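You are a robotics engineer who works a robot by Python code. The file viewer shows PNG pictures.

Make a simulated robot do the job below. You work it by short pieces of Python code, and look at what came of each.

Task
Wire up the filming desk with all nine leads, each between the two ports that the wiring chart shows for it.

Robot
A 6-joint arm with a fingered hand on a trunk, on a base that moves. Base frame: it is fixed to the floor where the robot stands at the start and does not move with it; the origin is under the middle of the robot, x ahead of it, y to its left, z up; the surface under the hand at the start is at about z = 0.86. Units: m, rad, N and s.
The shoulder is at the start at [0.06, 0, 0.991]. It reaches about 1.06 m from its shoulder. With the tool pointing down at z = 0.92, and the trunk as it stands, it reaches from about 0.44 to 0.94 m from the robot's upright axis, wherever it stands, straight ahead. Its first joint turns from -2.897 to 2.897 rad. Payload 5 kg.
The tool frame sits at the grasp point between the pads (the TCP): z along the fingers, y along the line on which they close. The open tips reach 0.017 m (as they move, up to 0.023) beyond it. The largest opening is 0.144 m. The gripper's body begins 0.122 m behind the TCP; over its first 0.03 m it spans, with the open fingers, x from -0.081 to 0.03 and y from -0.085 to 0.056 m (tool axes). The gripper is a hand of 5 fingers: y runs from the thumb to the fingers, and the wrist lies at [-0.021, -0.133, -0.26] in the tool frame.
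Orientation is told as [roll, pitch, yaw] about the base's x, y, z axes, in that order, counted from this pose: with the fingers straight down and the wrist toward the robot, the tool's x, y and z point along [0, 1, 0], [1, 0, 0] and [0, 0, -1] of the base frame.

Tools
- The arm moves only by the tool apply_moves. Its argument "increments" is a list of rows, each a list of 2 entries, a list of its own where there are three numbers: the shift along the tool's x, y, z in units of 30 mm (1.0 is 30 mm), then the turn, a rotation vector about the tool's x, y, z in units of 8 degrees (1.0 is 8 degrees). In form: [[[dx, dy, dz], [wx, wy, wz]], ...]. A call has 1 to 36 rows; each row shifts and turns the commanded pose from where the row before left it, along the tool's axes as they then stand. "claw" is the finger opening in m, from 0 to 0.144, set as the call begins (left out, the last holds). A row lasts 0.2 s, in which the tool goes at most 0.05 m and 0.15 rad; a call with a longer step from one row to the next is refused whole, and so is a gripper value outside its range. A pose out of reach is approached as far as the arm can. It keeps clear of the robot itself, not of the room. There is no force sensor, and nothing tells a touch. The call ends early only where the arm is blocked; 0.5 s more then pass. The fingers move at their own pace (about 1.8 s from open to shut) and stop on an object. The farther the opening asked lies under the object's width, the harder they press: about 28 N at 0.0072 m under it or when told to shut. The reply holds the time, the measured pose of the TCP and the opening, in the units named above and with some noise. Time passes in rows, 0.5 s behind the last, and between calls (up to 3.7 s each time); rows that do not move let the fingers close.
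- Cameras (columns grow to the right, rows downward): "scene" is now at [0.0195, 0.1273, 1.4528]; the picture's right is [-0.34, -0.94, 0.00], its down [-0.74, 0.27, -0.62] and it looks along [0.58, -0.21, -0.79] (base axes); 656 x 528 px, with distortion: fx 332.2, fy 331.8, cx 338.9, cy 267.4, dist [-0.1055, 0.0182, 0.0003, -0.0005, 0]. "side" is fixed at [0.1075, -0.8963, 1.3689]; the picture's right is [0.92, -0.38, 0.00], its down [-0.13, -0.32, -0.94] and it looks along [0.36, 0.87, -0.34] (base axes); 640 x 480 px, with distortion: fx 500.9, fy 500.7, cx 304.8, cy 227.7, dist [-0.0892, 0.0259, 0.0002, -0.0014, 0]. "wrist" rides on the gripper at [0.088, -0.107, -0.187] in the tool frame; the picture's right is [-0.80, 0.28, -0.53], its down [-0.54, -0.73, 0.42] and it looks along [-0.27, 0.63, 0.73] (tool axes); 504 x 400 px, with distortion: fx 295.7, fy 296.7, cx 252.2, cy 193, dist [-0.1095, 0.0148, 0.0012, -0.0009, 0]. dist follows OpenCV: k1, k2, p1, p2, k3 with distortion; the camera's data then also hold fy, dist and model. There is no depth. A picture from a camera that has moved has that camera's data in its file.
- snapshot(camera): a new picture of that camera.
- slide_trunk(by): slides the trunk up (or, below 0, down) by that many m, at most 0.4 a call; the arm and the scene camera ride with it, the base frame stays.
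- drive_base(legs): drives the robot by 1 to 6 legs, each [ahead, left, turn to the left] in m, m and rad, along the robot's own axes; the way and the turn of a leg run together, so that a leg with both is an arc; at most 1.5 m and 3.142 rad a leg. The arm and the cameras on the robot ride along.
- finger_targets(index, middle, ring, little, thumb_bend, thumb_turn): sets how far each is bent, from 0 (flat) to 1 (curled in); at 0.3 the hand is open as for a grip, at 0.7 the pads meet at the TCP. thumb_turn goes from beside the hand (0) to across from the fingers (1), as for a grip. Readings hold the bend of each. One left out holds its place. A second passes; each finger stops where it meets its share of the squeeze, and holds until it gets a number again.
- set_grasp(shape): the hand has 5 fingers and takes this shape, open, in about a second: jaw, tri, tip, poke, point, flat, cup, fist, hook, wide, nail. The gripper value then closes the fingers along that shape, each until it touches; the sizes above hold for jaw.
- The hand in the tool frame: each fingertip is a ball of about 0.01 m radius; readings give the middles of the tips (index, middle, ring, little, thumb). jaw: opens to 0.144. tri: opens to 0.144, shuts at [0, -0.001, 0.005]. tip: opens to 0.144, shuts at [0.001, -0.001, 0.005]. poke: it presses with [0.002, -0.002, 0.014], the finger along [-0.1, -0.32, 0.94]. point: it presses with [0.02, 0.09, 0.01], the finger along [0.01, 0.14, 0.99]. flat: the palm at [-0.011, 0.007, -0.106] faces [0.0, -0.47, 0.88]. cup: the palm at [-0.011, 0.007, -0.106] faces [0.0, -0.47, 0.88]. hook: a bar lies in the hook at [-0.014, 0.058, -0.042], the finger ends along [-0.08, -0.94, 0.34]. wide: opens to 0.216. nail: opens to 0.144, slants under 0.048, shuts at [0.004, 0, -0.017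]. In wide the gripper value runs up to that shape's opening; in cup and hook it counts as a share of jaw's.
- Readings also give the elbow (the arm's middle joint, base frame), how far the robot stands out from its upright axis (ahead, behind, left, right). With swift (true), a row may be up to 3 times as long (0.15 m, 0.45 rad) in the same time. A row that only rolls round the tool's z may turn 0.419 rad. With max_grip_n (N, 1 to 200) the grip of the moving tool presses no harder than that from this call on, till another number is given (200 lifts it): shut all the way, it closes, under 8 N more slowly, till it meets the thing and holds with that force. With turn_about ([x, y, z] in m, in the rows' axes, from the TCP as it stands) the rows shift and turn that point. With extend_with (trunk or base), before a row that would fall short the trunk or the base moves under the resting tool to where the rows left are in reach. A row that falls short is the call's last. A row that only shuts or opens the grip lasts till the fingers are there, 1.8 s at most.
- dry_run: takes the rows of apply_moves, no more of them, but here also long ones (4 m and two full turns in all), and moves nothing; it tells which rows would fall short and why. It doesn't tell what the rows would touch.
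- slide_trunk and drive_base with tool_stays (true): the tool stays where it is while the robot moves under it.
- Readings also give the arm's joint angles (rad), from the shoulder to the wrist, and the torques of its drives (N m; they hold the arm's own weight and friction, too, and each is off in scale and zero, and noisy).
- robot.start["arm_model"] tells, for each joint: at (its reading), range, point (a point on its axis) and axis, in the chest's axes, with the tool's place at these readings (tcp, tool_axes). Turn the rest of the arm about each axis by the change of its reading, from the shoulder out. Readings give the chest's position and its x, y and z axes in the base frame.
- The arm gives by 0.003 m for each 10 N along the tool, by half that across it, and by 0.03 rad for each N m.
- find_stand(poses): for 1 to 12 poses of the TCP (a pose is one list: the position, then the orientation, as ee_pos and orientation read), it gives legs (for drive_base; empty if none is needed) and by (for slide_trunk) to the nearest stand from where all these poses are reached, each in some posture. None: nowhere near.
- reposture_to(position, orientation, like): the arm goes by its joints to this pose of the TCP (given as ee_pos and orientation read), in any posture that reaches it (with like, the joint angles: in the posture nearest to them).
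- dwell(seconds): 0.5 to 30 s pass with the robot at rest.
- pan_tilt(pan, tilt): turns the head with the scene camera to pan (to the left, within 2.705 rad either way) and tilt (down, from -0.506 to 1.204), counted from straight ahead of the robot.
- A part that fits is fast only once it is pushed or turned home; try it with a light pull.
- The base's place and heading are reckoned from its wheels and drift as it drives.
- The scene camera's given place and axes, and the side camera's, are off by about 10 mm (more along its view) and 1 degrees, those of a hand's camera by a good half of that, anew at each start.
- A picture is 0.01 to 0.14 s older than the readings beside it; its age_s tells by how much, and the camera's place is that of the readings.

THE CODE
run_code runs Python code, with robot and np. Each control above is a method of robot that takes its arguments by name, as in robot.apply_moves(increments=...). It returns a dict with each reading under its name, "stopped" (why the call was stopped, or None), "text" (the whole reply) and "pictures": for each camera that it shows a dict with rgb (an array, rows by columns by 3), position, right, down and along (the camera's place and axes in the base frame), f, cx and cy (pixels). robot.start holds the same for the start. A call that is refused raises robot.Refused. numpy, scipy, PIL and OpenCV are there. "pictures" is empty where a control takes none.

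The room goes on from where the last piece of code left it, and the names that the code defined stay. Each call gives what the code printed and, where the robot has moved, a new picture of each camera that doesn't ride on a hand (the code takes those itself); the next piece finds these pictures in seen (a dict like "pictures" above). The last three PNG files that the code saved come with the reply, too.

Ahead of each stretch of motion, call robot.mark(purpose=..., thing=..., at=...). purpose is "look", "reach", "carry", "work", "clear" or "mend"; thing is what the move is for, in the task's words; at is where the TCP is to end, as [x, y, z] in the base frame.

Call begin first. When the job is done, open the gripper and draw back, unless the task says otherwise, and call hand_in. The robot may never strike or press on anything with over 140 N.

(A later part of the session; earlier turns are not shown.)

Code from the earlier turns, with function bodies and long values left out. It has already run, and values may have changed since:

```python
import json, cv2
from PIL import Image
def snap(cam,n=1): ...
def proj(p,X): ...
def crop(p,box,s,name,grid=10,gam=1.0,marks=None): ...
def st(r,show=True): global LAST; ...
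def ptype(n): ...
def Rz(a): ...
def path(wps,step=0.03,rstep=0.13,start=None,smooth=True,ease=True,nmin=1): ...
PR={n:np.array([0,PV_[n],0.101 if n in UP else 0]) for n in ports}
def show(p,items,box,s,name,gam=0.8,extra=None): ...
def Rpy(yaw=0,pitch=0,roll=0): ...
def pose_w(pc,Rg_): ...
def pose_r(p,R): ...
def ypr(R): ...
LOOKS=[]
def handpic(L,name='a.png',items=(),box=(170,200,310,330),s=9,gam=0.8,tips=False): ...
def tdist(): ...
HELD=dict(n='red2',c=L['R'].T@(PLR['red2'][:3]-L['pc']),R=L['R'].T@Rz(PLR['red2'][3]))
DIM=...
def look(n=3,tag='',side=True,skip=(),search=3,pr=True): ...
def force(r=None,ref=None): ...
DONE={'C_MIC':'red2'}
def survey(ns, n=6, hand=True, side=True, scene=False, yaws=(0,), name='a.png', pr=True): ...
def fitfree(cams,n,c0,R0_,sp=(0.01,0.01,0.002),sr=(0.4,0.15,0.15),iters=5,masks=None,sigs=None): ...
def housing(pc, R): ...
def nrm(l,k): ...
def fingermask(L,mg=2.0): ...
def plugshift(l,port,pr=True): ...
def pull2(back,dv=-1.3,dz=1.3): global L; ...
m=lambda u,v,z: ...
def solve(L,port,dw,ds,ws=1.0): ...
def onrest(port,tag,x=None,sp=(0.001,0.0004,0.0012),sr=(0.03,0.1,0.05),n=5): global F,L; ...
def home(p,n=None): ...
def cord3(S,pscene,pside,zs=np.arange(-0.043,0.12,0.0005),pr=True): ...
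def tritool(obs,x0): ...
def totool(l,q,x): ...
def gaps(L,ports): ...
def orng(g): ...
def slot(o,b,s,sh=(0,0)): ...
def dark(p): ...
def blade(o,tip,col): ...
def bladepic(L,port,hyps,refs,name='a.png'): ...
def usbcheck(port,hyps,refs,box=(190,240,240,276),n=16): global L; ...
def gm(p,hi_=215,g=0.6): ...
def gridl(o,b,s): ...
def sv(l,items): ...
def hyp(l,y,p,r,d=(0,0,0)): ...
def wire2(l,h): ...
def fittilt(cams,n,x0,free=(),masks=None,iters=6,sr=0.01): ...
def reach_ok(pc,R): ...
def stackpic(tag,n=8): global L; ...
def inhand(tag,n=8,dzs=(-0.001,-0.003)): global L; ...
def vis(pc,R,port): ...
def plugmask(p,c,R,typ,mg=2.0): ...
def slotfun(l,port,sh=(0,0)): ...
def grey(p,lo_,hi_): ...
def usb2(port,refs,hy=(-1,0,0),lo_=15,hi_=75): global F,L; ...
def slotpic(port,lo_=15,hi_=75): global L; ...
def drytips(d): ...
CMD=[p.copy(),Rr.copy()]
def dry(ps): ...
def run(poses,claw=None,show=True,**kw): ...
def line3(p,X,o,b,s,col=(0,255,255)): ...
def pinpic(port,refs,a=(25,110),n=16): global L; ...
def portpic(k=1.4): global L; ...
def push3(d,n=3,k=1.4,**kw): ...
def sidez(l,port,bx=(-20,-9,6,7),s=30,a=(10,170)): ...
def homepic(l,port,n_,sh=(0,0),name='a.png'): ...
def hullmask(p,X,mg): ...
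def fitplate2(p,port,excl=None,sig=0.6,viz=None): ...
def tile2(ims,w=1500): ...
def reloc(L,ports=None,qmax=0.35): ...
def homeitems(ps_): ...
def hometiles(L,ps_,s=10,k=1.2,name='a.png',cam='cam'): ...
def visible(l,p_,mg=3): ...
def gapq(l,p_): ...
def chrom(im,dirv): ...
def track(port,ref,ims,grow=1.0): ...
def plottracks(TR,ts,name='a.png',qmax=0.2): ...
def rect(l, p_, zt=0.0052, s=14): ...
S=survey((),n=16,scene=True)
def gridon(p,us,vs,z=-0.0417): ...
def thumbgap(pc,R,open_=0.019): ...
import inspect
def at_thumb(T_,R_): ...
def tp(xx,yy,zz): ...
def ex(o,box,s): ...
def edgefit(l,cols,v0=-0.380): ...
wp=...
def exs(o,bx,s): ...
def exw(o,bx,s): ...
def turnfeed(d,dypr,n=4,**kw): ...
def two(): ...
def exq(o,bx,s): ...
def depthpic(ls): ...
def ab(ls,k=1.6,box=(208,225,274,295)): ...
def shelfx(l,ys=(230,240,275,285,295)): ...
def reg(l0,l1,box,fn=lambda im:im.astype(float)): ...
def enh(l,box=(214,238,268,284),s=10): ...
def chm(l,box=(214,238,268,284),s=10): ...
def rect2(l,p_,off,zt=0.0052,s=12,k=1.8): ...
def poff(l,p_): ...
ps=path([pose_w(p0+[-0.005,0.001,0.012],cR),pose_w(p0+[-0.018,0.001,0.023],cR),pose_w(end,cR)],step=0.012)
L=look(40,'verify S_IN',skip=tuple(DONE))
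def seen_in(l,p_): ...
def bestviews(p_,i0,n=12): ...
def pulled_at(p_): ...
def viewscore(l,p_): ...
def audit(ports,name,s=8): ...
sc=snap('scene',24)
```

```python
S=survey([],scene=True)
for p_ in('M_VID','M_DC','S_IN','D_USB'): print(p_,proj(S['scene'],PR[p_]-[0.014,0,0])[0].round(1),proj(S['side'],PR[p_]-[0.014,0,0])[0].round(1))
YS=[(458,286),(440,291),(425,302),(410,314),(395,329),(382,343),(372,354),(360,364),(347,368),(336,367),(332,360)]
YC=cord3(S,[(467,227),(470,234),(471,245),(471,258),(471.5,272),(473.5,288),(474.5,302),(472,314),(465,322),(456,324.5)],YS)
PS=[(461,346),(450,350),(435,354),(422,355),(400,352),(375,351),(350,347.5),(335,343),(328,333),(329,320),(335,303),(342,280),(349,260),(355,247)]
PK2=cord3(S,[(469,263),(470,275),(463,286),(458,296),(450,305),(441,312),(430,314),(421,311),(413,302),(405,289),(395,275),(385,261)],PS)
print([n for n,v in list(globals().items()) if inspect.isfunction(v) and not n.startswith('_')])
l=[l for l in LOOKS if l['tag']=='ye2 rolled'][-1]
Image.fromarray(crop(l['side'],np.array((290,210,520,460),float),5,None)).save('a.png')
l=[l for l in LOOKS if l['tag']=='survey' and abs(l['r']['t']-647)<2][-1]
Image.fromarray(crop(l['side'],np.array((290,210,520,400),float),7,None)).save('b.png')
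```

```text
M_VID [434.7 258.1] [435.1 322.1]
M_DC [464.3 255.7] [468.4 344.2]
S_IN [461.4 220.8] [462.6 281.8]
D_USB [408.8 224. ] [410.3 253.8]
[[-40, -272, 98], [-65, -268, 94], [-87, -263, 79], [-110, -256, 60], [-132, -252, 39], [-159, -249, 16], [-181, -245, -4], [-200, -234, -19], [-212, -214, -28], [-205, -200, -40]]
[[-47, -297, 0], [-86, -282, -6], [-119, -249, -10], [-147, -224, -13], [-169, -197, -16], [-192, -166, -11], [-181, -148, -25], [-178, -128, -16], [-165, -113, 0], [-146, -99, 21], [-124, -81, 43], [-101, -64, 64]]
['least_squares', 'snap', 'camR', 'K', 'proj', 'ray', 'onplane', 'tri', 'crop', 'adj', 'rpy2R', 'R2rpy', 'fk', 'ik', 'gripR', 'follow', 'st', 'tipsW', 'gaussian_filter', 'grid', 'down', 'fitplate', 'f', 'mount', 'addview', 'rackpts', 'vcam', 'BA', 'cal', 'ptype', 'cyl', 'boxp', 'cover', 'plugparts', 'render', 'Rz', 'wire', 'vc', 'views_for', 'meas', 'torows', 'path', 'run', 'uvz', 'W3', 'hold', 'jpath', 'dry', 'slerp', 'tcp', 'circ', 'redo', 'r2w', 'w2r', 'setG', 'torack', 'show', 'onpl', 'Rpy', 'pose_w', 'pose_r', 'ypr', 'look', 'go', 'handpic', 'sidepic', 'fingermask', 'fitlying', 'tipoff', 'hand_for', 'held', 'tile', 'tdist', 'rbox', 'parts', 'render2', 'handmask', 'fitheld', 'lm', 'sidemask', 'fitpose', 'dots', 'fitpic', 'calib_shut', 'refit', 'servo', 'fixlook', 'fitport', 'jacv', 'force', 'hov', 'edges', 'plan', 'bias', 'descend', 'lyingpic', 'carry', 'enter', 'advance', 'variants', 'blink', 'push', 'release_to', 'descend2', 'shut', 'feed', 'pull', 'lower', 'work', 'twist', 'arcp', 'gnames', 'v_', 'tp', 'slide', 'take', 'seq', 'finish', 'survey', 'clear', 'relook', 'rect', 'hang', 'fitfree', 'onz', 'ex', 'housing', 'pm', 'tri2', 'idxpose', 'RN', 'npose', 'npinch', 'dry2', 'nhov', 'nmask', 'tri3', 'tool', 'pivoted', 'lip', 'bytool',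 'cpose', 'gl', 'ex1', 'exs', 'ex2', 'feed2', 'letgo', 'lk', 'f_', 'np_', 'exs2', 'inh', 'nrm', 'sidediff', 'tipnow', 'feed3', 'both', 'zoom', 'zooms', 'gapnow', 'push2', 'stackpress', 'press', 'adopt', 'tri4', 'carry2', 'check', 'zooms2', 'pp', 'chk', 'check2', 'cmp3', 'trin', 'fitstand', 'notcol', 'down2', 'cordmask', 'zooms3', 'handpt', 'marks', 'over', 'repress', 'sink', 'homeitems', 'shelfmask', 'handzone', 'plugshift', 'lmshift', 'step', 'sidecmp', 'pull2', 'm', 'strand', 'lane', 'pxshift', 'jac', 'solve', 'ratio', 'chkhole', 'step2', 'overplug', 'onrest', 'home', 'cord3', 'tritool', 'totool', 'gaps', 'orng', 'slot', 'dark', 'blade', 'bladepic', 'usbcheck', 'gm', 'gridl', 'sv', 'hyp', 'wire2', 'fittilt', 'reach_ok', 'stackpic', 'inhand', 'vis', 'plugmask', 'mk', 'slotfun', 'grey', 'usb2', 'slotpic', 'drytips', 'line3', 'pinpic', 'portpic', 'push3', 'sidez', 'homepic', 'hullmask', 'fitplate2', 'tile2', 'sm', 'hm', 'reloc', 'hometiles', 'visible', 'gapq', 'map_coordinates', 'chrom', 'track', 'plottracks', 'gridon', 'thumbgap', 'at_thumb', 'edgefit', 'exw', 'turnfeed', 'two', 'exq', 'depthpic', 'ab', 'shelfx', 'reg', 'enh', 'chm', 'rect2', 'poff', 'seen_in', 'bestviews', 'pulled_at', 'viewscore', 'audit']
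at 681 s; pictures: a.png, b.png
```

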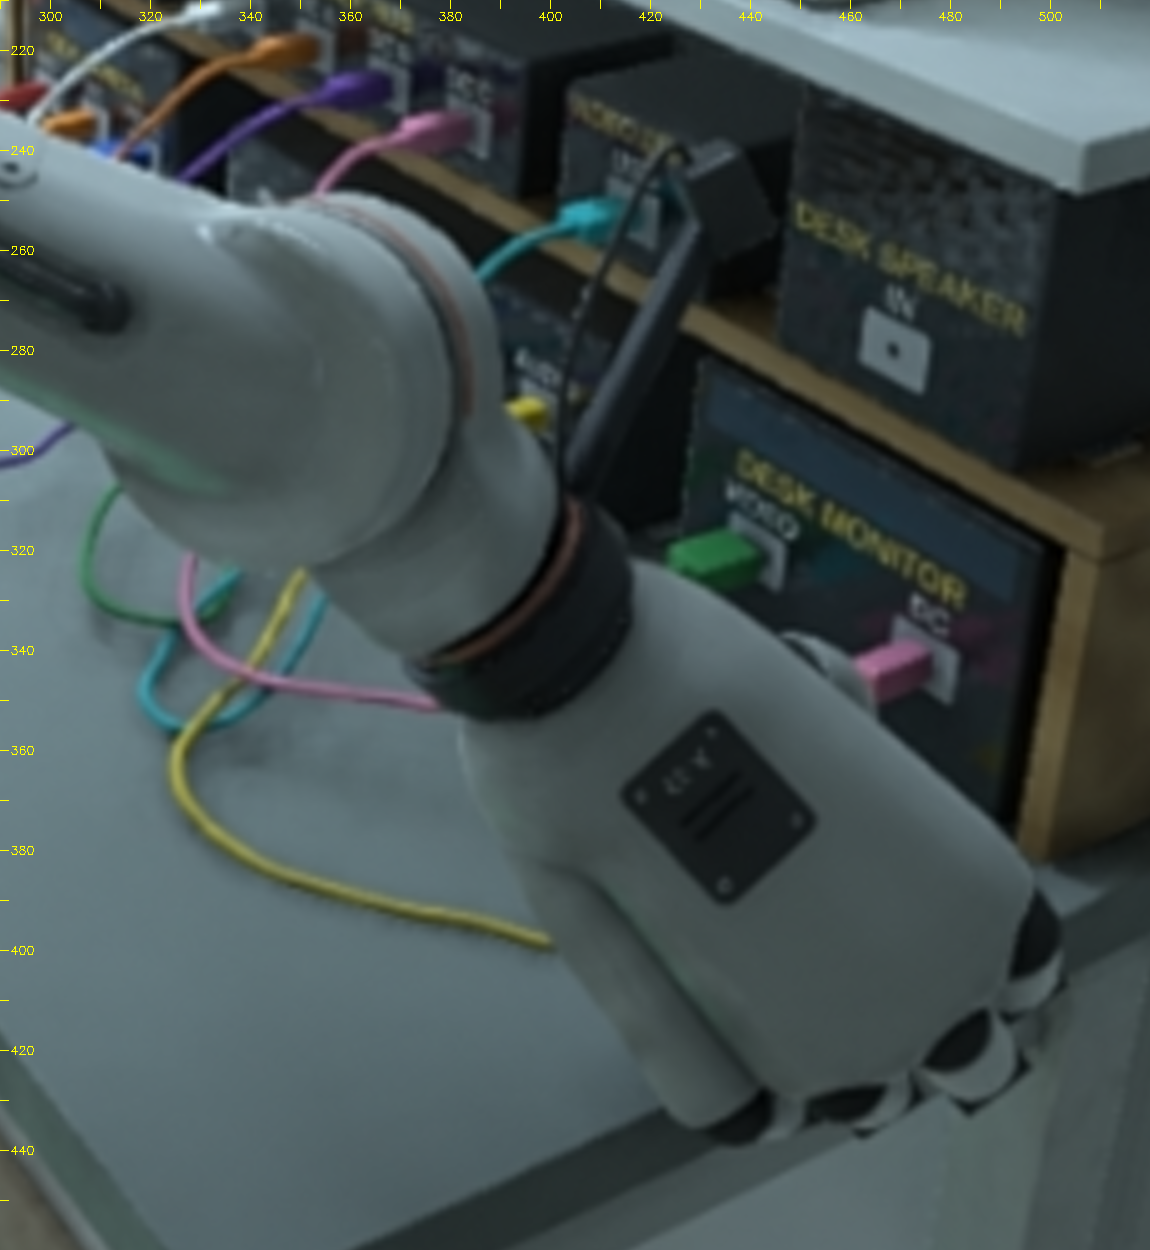

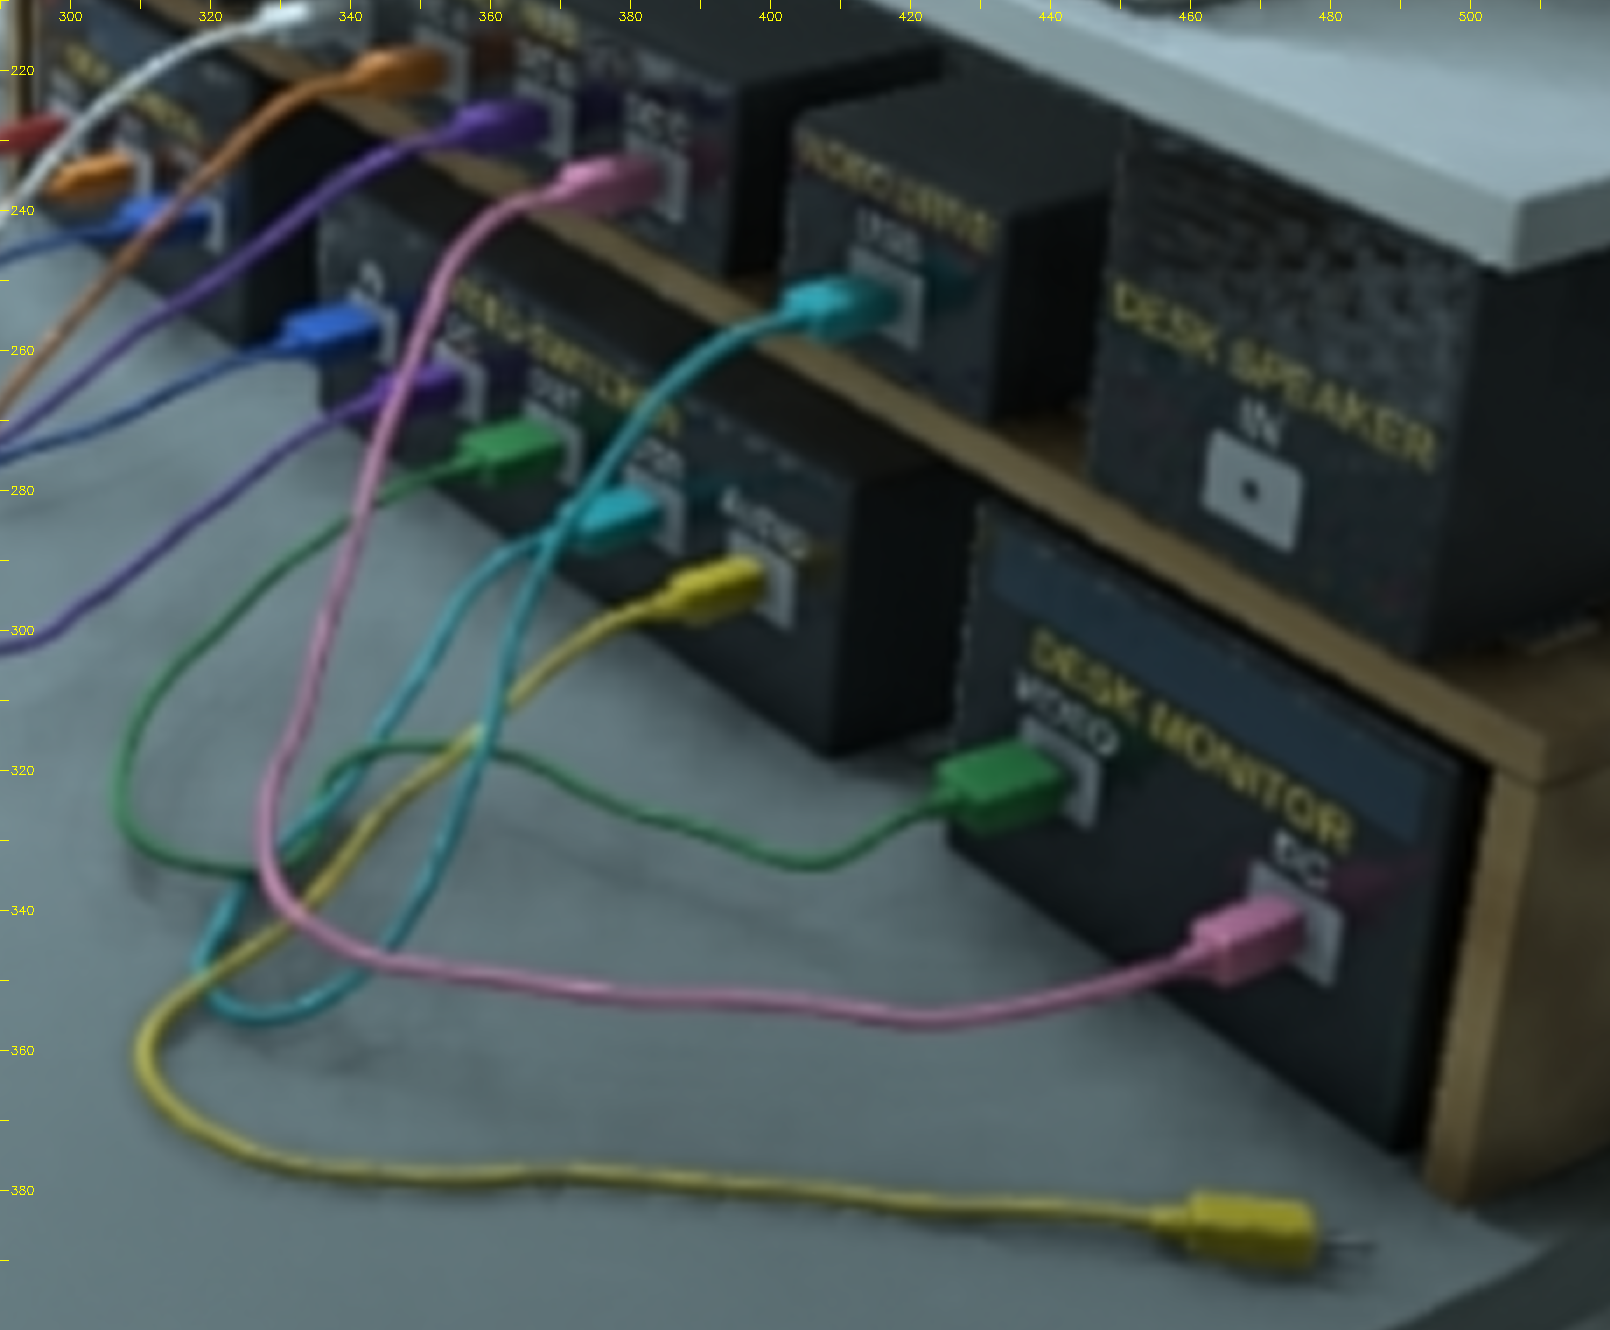

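```python
TS=[(401,255),(393,258),(385,264),(378,274),(370,287),(363,302),(360,315),(356,328),(350,340),(342,350),(332,355)]
S2=dict(S);TC=cord3(S,[(412,229),(416,240),(420,252),(423,264),(429,276),(435,288),(441,301),(444,312)],TS)
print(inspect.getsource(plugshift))
CUR=('gr2','M_VID')
c0_=PR['M_VID']-[0.017,0,0]
for l in (LOOKS[215],LOOKS[245],LOOKS[478]):
    o=poff(l,'M_VID');p2=dict(l['cam']);p2['cx']+=o[0];p2['cy']+=o[1]
    fitfree([p2],'gr2',c0_,np.eye(3),sp=(0.01,0.01,0.0002),sr=(0.3,0.05,0.05))
HP=dict(iDIP=((-10,-30,16),9),iPIP=((-30,-38,45),11),mPIP=((-50,-45,25),11),rPIP=((-62,-45,12),11),lPIP=((-90,-35,5),10),th0=((0,25,0),11),th1=((-19,44,22),13),th2=((-38,60,44),15))
def dens(P): return np.vstack([a+(b-a)*np.linspace(0,1,10)[:,None] for a,b in zip(P[:-1],P[1:])])*1000
def clr(pc,R):
    o={}
    for k,(x,r) in HP.items():
        X=pc*1000+R@np.array(x,float)
        for nm,P in(('Y',YC),('P',PK2),('T',TC)):
            d=np.linalg.norm(dens(P)-X,axis=1).min()-r-2.3
            if d<6: o[k+nm]=round(d)
    return o
cp,cR=pose_r(*CMD)
RG_=Rpy(-0.09,-0.04,0.02)
wp=[(m(-58,-240,136),Rpy(-0.05,-0.09,0.2)),(m(-56,-210,112),Rpy(-0.1,-0.07,0.08)),(m(-46,-207,70),Rpy(-0.12,-0.06,0.04)),(m(-33,-212,36),Rpy(-0.1,-0.05,0.03)),(m(-24,-219,18),RG_)]
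ps=path([pose_w(*w) for w in wp],step=0.018,rstep=0.1);print(len(ps),dry(ps))
for p in ps+[pose_w(m(-22,-219.5,0),RG_),pose_w(m(-15,-219.5,0),RG_)]:
    pc,R_=pose_r(*p);print((pc*1000).round(),housing(pc,R_),clr(pc,R_))
```

```text
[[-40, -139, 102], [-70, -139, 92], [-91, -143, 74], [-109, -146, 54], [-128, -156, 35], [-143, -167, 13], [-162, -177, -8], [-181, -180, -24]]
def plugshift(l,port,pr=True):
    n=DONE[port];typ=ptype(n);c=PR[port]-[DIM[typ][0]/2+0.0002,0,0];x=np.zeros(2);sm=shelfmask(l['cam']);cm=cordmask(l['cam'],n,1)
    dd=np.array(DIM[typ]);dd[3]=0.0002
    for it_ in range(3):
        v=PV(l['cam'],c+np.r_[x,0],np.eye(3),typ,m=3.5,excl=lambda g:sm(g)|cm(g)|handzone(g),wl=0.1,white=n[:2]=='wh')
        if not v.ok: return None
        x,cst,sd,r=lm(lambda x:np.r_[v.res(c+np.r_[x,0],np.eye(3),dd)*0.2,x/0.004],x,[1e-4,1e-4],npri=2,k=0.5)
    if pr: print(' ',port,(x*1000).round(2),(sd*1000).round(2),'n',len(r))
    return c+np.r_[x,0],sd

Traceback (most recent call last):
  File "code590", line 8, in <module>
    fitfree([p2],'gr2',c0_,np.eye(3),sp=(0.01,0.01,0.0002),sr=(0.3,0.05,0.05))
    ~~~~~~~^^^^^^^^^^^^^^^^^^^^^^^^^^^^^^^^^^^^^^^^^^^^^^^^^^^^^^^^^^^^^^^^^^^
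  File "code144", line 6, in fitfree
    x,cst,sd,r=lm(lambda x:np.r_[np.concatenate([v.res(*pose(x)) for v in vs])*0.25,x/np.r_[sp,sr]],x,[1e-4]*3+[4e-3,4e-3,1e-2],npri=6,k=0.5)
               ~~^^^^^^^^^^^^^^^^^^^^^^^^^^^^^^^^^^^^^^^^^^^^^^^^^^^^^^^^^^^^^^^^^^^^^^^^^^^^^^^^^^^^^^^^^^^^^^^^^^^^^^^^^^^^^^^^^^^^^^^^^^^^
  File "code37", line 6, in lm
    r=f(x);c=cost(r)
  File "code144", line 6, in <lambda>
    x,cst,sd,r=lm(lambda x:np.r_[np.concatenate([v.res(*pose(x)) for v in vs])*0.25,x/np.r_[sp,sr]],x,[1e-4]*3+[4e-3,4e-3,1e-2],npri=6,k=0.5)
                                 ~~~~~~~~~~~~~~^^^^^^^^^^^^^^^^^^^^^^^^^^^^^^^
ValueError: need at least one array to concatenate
at 681 s; pictures: none, as the robot has not moved
```

```python
for l in (LOOKS[215],LOOKS[245],LOOKS[478]):
    try:
        o=poff(l,'M_VID');p2=dict(l['cam']);p2['cx']+=o[0];p2['cy']+=o[1];print(l['tag'],o.round(1))
        fitfree([p2],'gr2',c0_,np.eye(3),sp=(0.01,0.01,0.0002),sr=(0.3,0.05,0.05))
    except Exception as ex_: print(ex_)
HP=dict(iDIP=((-10,-30,16),9),iPIP=((-30,-38,45),11),mPIP=((-50,-45,25),11),rPIP=((-62,-45,12),11),lPIP=((-90,-35,5),10),th0=((0,25,0),11),th1=((-19,44,22),13),th2=((-38,60,44),15))
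def dens(P): return np.vstack([a+(b-a)*np.linspace(0,1,10)[:,None] for a,b in zip(P[:-1],P[1:])])*1000
def clr(pc,R):
    o={}
    for k,(x,r) in HP.items():
        X=pc*1000+R@np.array(x,float)
        for nm,P in(('Y',YC),('P',PK2),('T',TC)):
            d=np.linalg.norm(dens(P)-X,axis=1).min()-r-2.3
            if d<6: o[k+nm]=round(d)
    return o
cp,cR=pose_r(*CMD)
RG_=Rpy(-0.09,-0.04,0.02)
wp=[(m(-58,-240,136),Rpy(-0.05,-0.09,0.2)),(m(-56,-210,112),Rpy(-0.1,-0.07,0.08)),(m(-46,-207,70),Rpy(-0.12,-0.06,0.04)),(m(-33,-212,36),Rpy(-0.1,-0.05,0.03)),(m(-24,-219,18),RG_)]
ps=path([pose_w(*w) for w in wp],step=0.018,rstep=0.1);print(len(ps),dry(ps))
for p in ps+[pose_w(m(-22,-219.5,0),RG_),pose_w(m(-15,-219.5,0),RG_)]:
    pc,R_=pose_r(*p);print((pc*1000).round(),housing(pc,R_),clr(pc,R_))
```

```text
ye1 shut [0. 0.]
need at least one array to concatenate
pi2 push [0. 0.]
need at least one array to concatenate
verify S_IN [ 0.9 -0.3]
gr2 c [ -17.7 -218.    -0. ] ypr [-0.109  0.007  0.009] sd [0.4  0.26 0.2  0.02 0.05 0.03] cost/n 0.8
12 every row is in reach
[ -56. -259.  135.] 163.7 {}
[ -57. -247.  135.] 160.4 {}
[ -58. -236.  132.] 152.7 {}
[ -57. -224.  123.] 139.3 {}
[ -56. -212.  112.] 123.0 {}
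[ -52. -209.   97.] 105.4 {}
[ -48. -208.   80.] 87.4 {}
[ -44. -208.   64.] 71.4 {'mPIPY': 5, 'rPIPY': 1, 'th2T': 2}
[ -38. -210.   50.] 58.4 {'mPIPY': -3, 'rPIPY': -4, 'th2T': -8}
[ -33. -212.   38.] 47.8 {'mPIPY': 3, 'rPIPY': 5, 'lPIPY': 3, 'th2T': -4}
[ -29. -215.   27.] 38.7 {'lPIPY': 6}
[ -24. -219.   18.] 31.3 {}
[ -22. -219.    0.] 28.8 {'lPIPP': -1}
[ -15. -219.    0.] 21.8 {'lPIPP': 2}
at 681 s; pictures: scene, side
```

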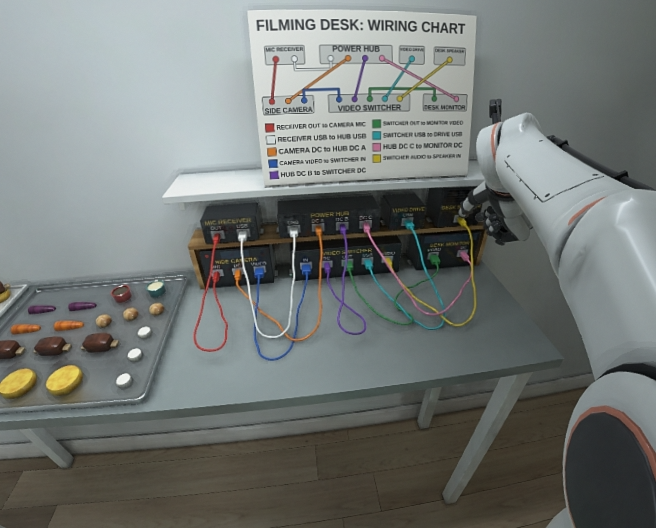

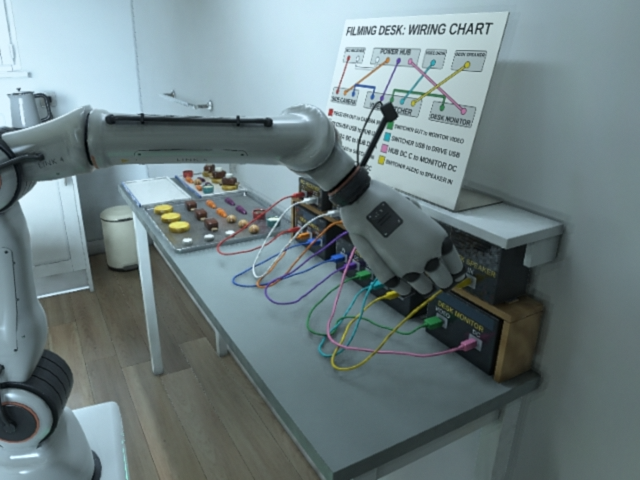

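```python
RG_=Rpy(-0.10,-0.035,0.02)
wp=[(m(-58,-240,137),Rpy(-0.05,-0.09,0.2)),(m(-54,-211,112),Rpy(-0.1,-0.07,0.08)),(m(-42,-208,70),Rpy(-0.12,-0.06,0.04)),(m(-31,-211,38),Rpy(-0.11,-0.045,0.03)),(m(-24,-217.5,18),RG_)]
robot.mark(purpose='mend',thing='green lead plug in MONITOR VIDEO, worked 3 mm out: grip it again',at=pose_w(m(-23,-217.5,0),RG_)[0].tolist())
ps=path([pose_w(*w) for w in wp],step=0.018,rstep=0.1)
run(ps,claw=0.03,show=False);FREE=LAST
L=look(16,'over M_VID',skip=tuple(DONE))
o=poff(L,'M_VID');print(o)
c,R=fitfree([L['cam']],'gr2',m(-17.7,-218,0),Rz(-0.11),sp=(0.01,0.01,0.0002),sr=(0.3,0.05,0.05),masks=[fingermask(L,0.5)])
print('tips in plug',(((L['tips']-c)@R)*1000).round(1).tolist())
o1=handpic(L,None,items=[(c,R,'vid')],box=(190,220,290,320),s=8,tips=True)
o2=show(L['cam'],[],(60,0,460,400),2,None,0.9)
Image.fromarray(np.hstack([o1,o2])).save('a.png')
```

```text
look over M_VID 0 ports; pinch [ -22.4 -217.2   17.8] ypr [-0.098 -0.03   0.019] | vs cmd [ 1.6  0.3 -0.2] [ 0.002  0.005 -0.   ] tipdist 49.4
[0. 0.]
gr2 c [ -18.2 -216.9   -0. ] ypr [-0.109 -0.018  0.002] sd [0.31 0.31 0.2  0.03 0.04 0.04] cost/n 0.9
tips in plug [[-3.1, -25.7, 18.3], [-3.2, 23.7, 17.3]]
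at 684 s; pictures: scene, side, a.png
```

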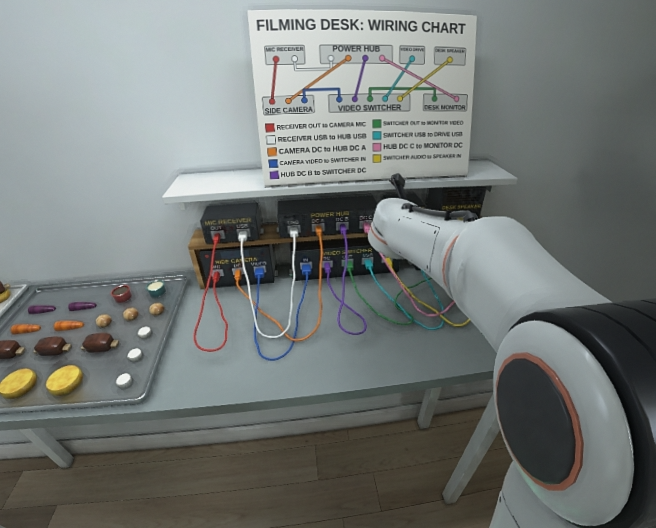

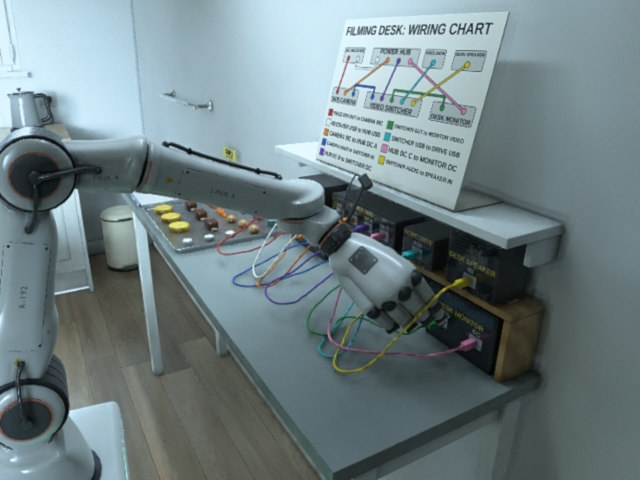

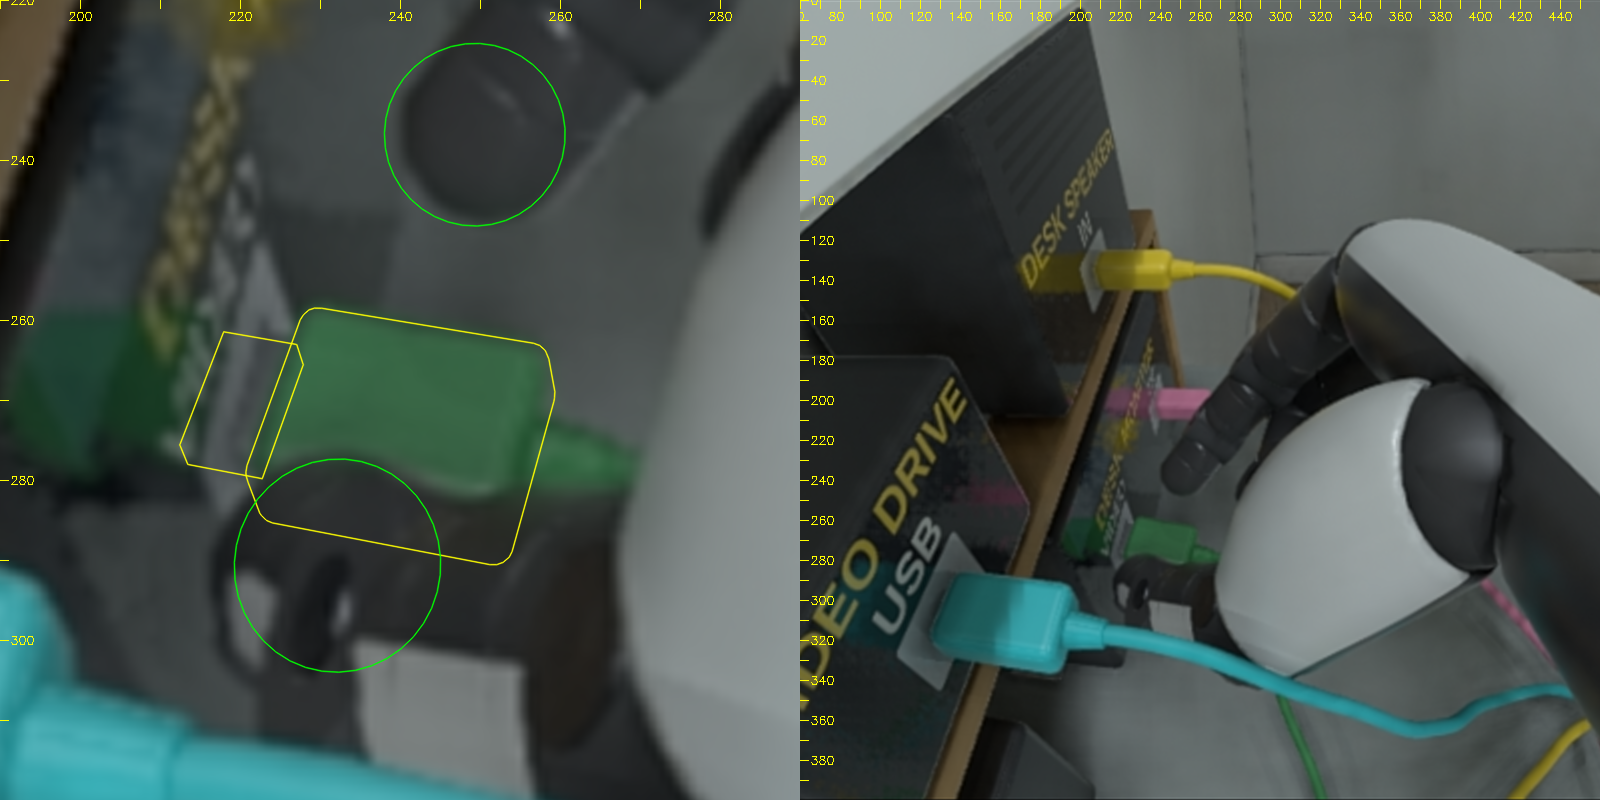

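```python
cp,cR=pose_r(*CMD)
tgt=cp+np.array([-2.2,0.5,-17.7])/1000
ps=path([pose_w(tgt,cR)],step=0.008)
run(ps,show=False);FREE=LAST
L=look(12,'at M_VID',skip=tuple(DONE))
c,R=fitfree([L['cam']],'gr2',c,R,sp=(0.01,0.01,0.0002),sr=(0.03,0.03,0.03),masks=[fingermask(L,0.5)])
print('tips in plug',(((L['tips']-c)@R)*1000).round(1).tolist(),'pinch',(((L['pc']-c)@R)*1000).round(1))
o1=handpic(L,None,items=[(c,R,'vid')],box=(195,220,285,310),s=9,tips=True)
o2=show(nrm(L,1.3),[],(195,220,285,310),9,None,0.9)
Image.fromarray(np.hstack([o1,o2])).save('a.png')
```

```text
look at M_VID 0 ports; pinch [ -26.3 -217.9    0.1] ypr [-0.098 -0.03   0.018] | vs cmd [-0.1 -0.9 -0.2] [ 0.002  0.005 -0.001] tipdist 49.4
gr2 c [ -20.1 -217.7   -0. ] ypr [-0.103 -0.028  0.023] sd [0.17 0.19 0.2  0.01 0.02 0.02] cost/n 1.2
tips in plug [[-5.4, -25.8, 1.4], [-5.2, 23.5, -0.8]] pinch [-6.1 -0.9  0.3]
at 685 s; pictures: scene, side, a.png
```

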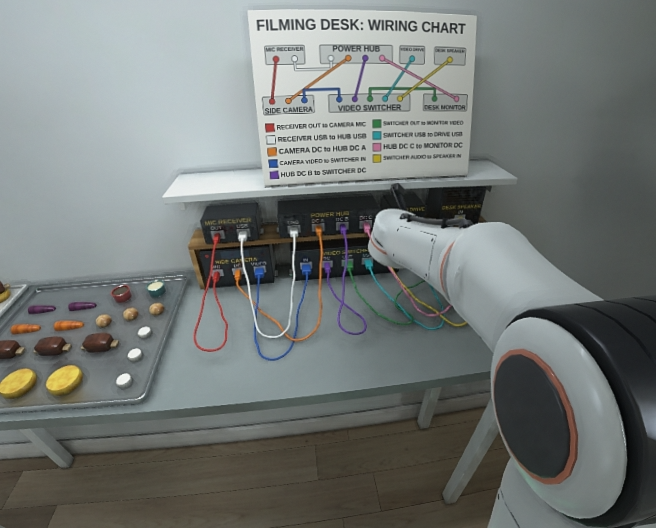

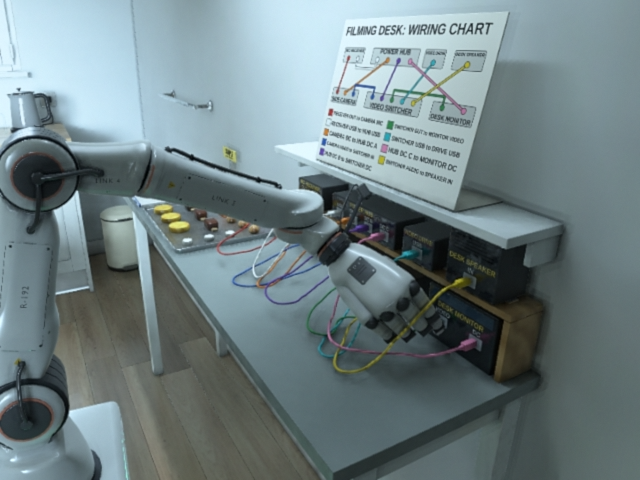

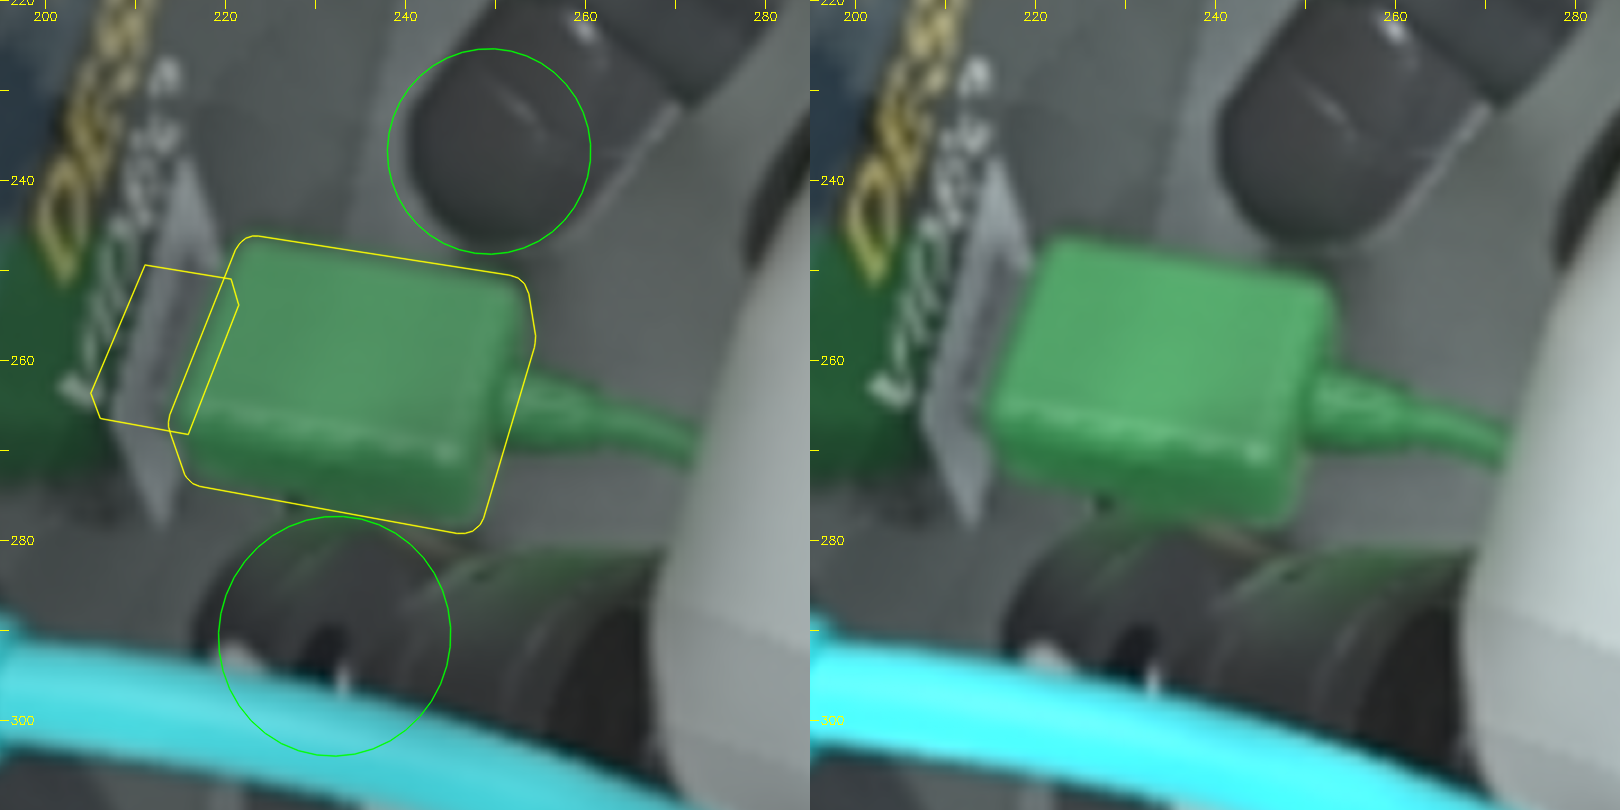

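```python
LA=L;cp,cR=pose_r(*CMD)
run([pose_w(cp+[0,0.0003,0],cR)],claw=0.0,max_grip_n=18,show=False)
print(tdist()*1000,force())
HELD.clear();HELD.update(n='gr2',c=L['R'].T@(c-L['pc'])+[0,-0.0008,0],R=L['R'].T@R,d=np.array(DIM['vid']));HELD['c0']=HELD['c'];HELD['R0']=HELD['R']
robot.mark(purpose='work',thing='press the green lead plug home in MONITOR VIDEO',at=pose_w(cp+[0.006,-0.001,0],cR)[0].tolist())
ps=[pose_w(cp+np.array(d)/1000,Rz(yw)@cR) for d,yw in[((1.5,-0.4,0),0.025),((4,-0.8,-0.1),0.055),((7,-0.7,-0.3),0.07),((9.5,-0.5,-0.5),0.075)]]
run(ps,show=False)
L=look(16,'gr2 repush',skip=tuple(DONE));print(force(),tdist()*1000)
def vidpic(ls):
    Image.fromarray(np.vstack([np.hstack([show(nrm(l,1.3),[],(200,230,275,290),8,None,0.9),cv2.resize(rect2(l,'M_VID',poff(l,'M_VID'),k=1.3),(750,480))]) for l in ls])).save('a.png')
vidpic([LA,L])
```

```text
36.44653618658431 [0.4 0.3 0. ]
look gr2 repush 0 ports; pinch [ -20.3 -218.8    0.2] ypr [-0.034 -0.029  0.02 ] | vs cmd [-3.6 -1.3  0.4] [-0.009  0.006 -0.   ] tipdist 35.5
[13.4  2.1 -2.9] 35.469846348694546
at 687 s; pictures: scene, side, a.png
```

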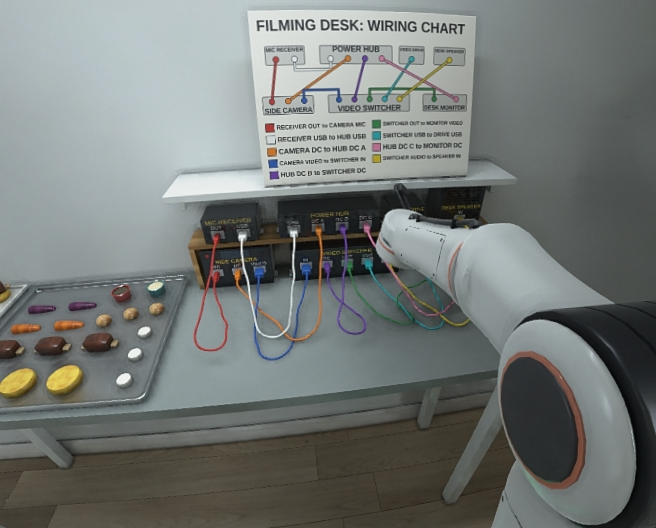

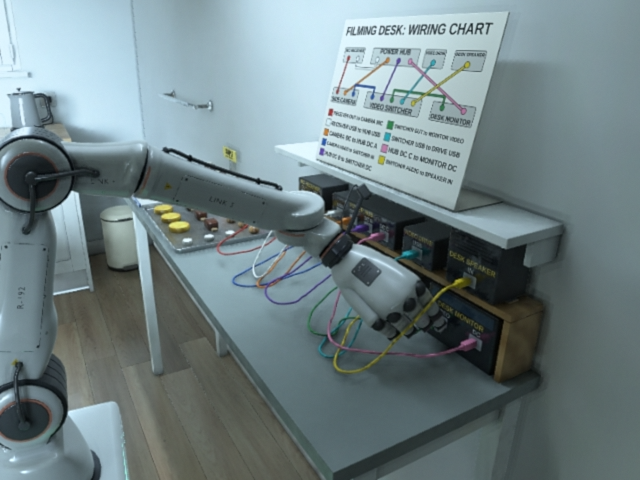

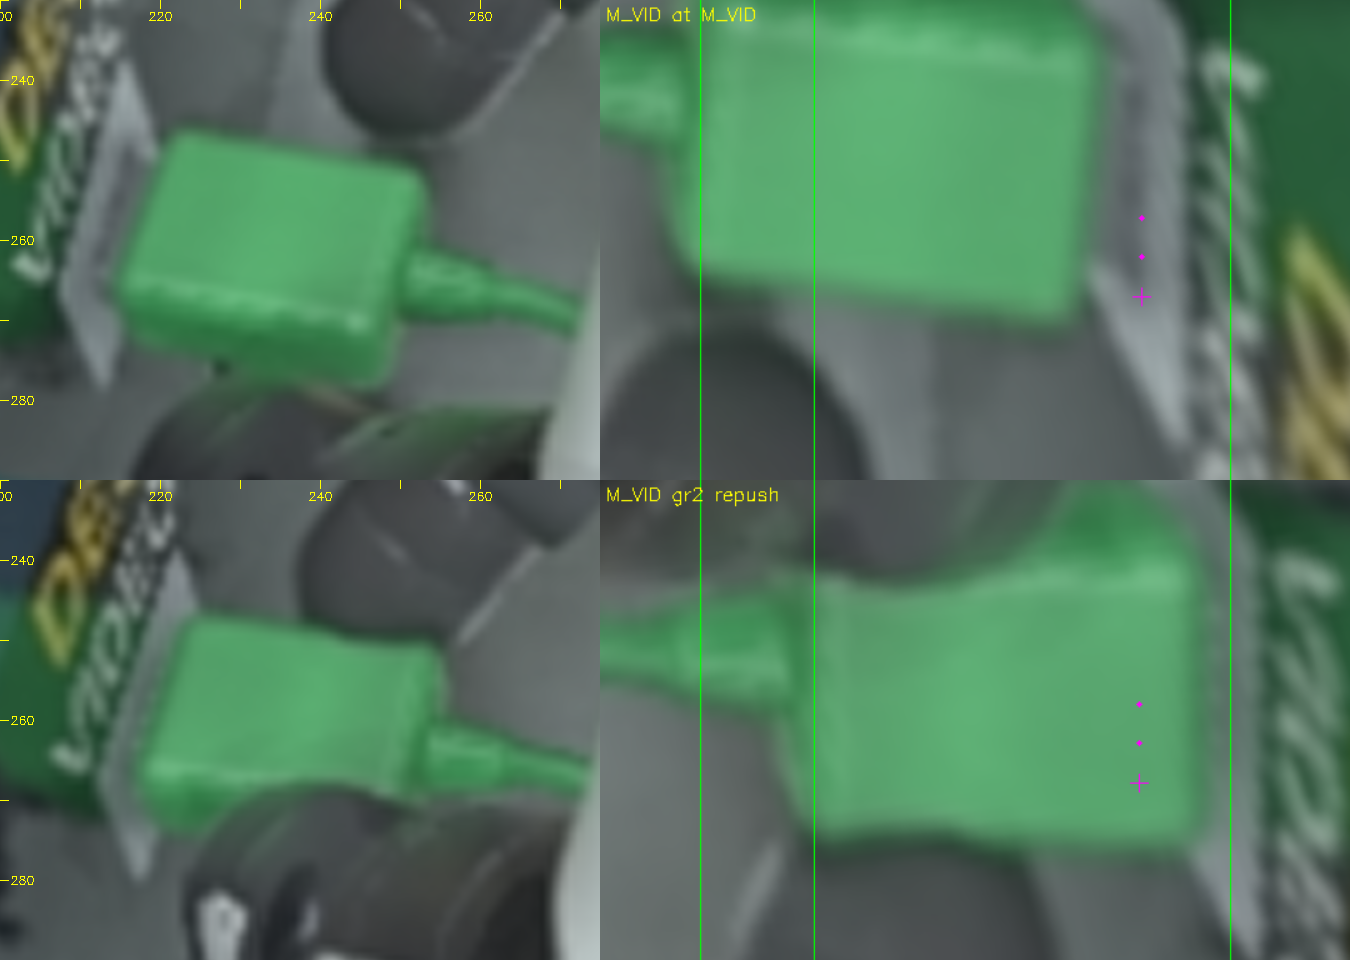

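```python
LB=L;cp,cR=pose_r(*CMD)
run([pose_w(cp+np.array(d)/1000,cR) for d in[(2,0.1,-0.15),(4,0.2,-0.3)]],show=False)
L=look(16,'gr2 repush',skip=tuple(DONE));print(force(),tdist()*1000)
def vidgap(l):
    p=l['cam'];us=np.arange(-14,8,0.05);vs=np.arange(-7,7,0.5);Ug,Vg=np.meshgrid(us,vs);X=PR['M_VID']+np.c_[Ug.ravel()/1000,Vg.ravel()/1000,np.full(Ug.size,0.0052)]
    q=proj(p,X).reshape(Ug.shape+(2,)).astype(np.float32);o=cv2.remap(p['rgb'].astype(np.float32),q[...,0],q[...,1],cv2.INTER_CUBIC).mean(0)
    g=o[:,1]-o[:,0];i=np.argmin(np.gradient(g));r_=o[:,0];d=np.gradient(r_);j=i+20+np.argmin(d[i+20:i+150]);return round(us[i],2),round(us[j],2),round(us[j]-us[i],2),((p['position']-PR['M_VID'])*1000).round().tolist()
for l in[LOOKS[131],LOOKS[132],LOOKS[133],LA,LB,L]: print(l['tag'],vidgap(l))
vidpic([LB,L])
```

```text
look gr2 repush 0 ports; pinch [ -19.9 -219.3    1.6] ypr [-0.034 -0.031  0.02 ] | vs cmd [-7.2 -2.   2.1] [-0.009  0.004 -0.   ] tipdist 35.5
[19.1  0.8 -4.5] 35.469846348694546
gr2 push (np.float64(-1.25), np.float64(1.8), np.float64(3.05), [-77.0, 109.0, 203.0])
gr2 push (np.float64(-0.85), np.float64(2.05), np.float64(2.9), [-76.0, 110.0, 203.0])
gr2 pull (np.float64(-0.95), np.float64(2.15), np.float64(3.1), [-80.0, 110.0, 202.0])
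at M_VID (np.float64(-7.0), np.float64(-0.65), np.float64(6.35), [-79.0, 125.0, 196.0])
gr2 repush (np.float64(-2.9), np.float64(0.65), np.float64(3.55), [-81.0, 120.0, 197.0])
gr2 repush (np.float64(-3.0), np.float64(0.0), np.float64(3.0), [-81.0, 119.0, 198.0])
at 688 s; pictures: scene, side, a.png
```

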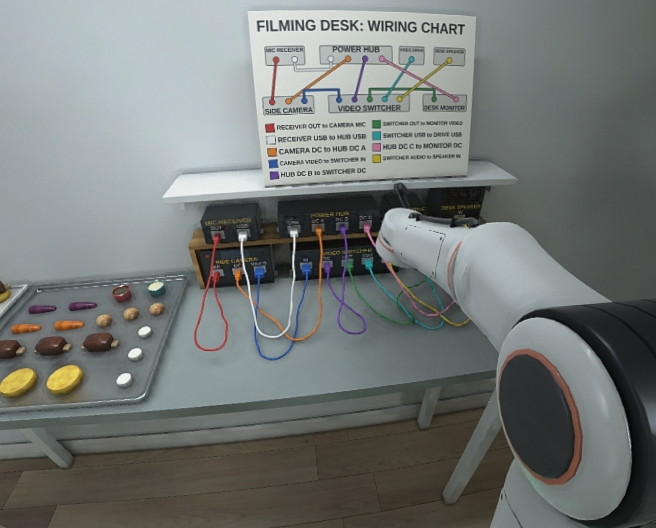

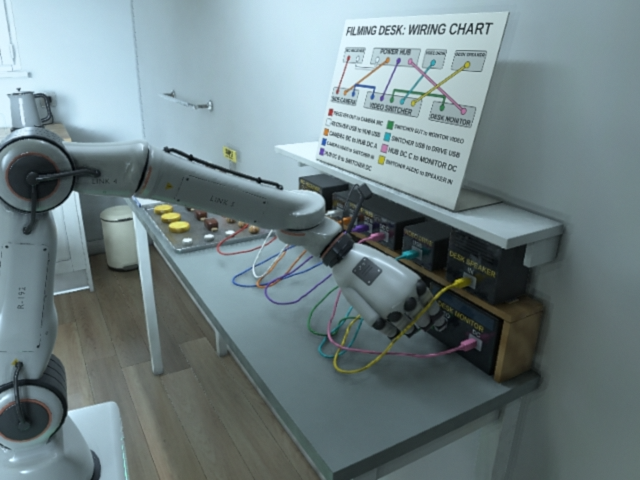

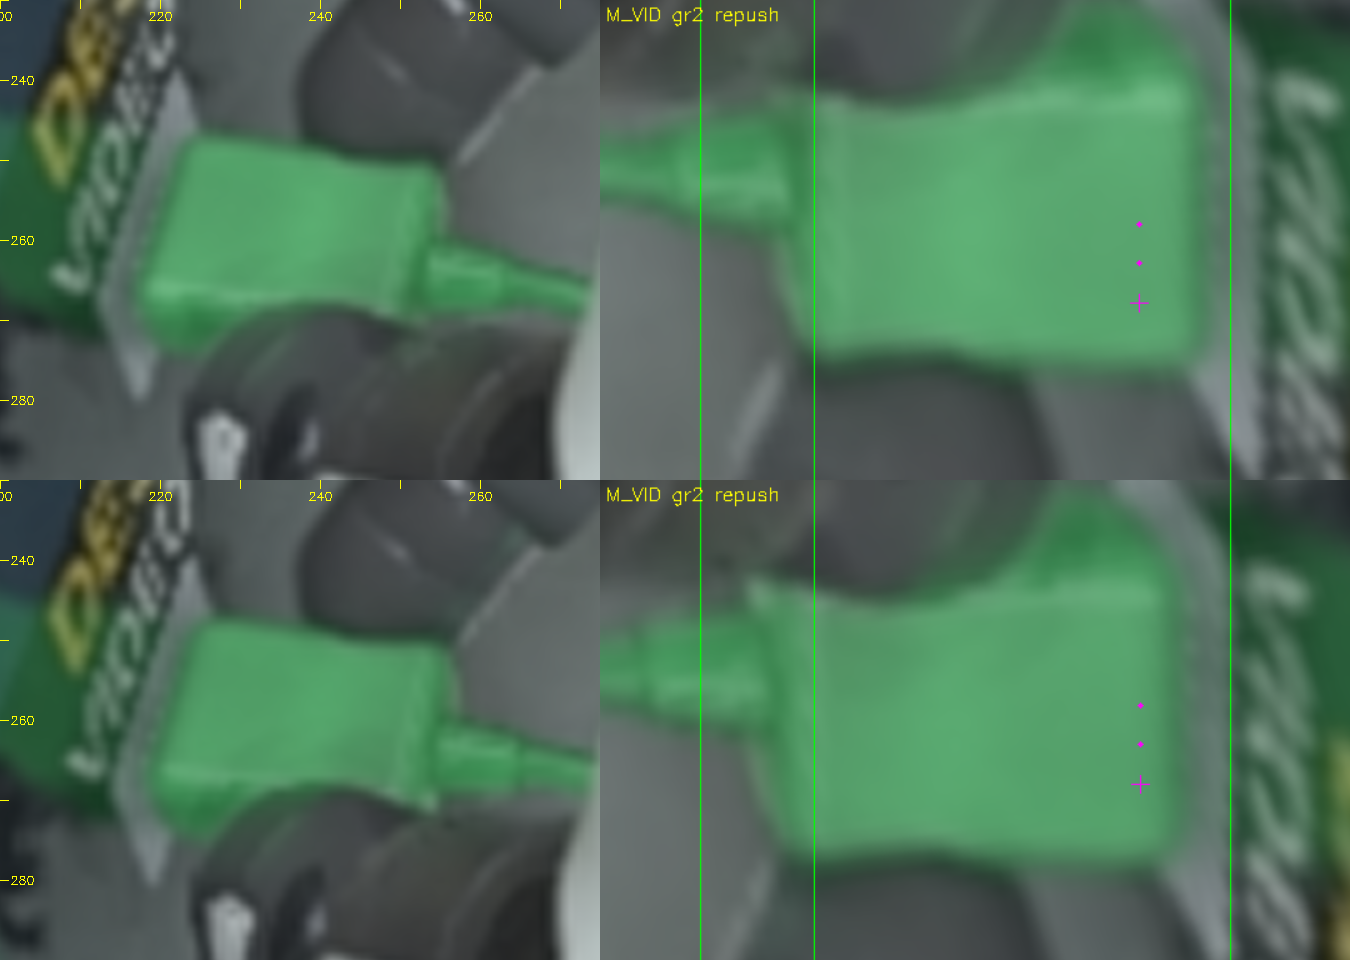

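```python
pull2(11.0,dv=-1.0,dz=1.0)
print(vidgap(L));vidpic([L])
```

```text
look gr2 pull 0 ports; pinch [ -21.3 -219.4    1.1] ypr [-0.027 -0.031  0.017] | vs cmd [ 2.4 -1.1  0.6] [-0.002  0.004 -0.003] tipdist 35.6
force [-0.4  2.4 -1.5] cmd [ -23.7 -218.3    0.5] [0.001, 0.0176, 0.0062] [0.0005, -0.018, 0.0046]
(np.float64(-2.3), np.float64(1.0), np.float64(3.3), [-83.0, 119.0, 197.0])
at 689 s; pictures: scene, side, a.png
```

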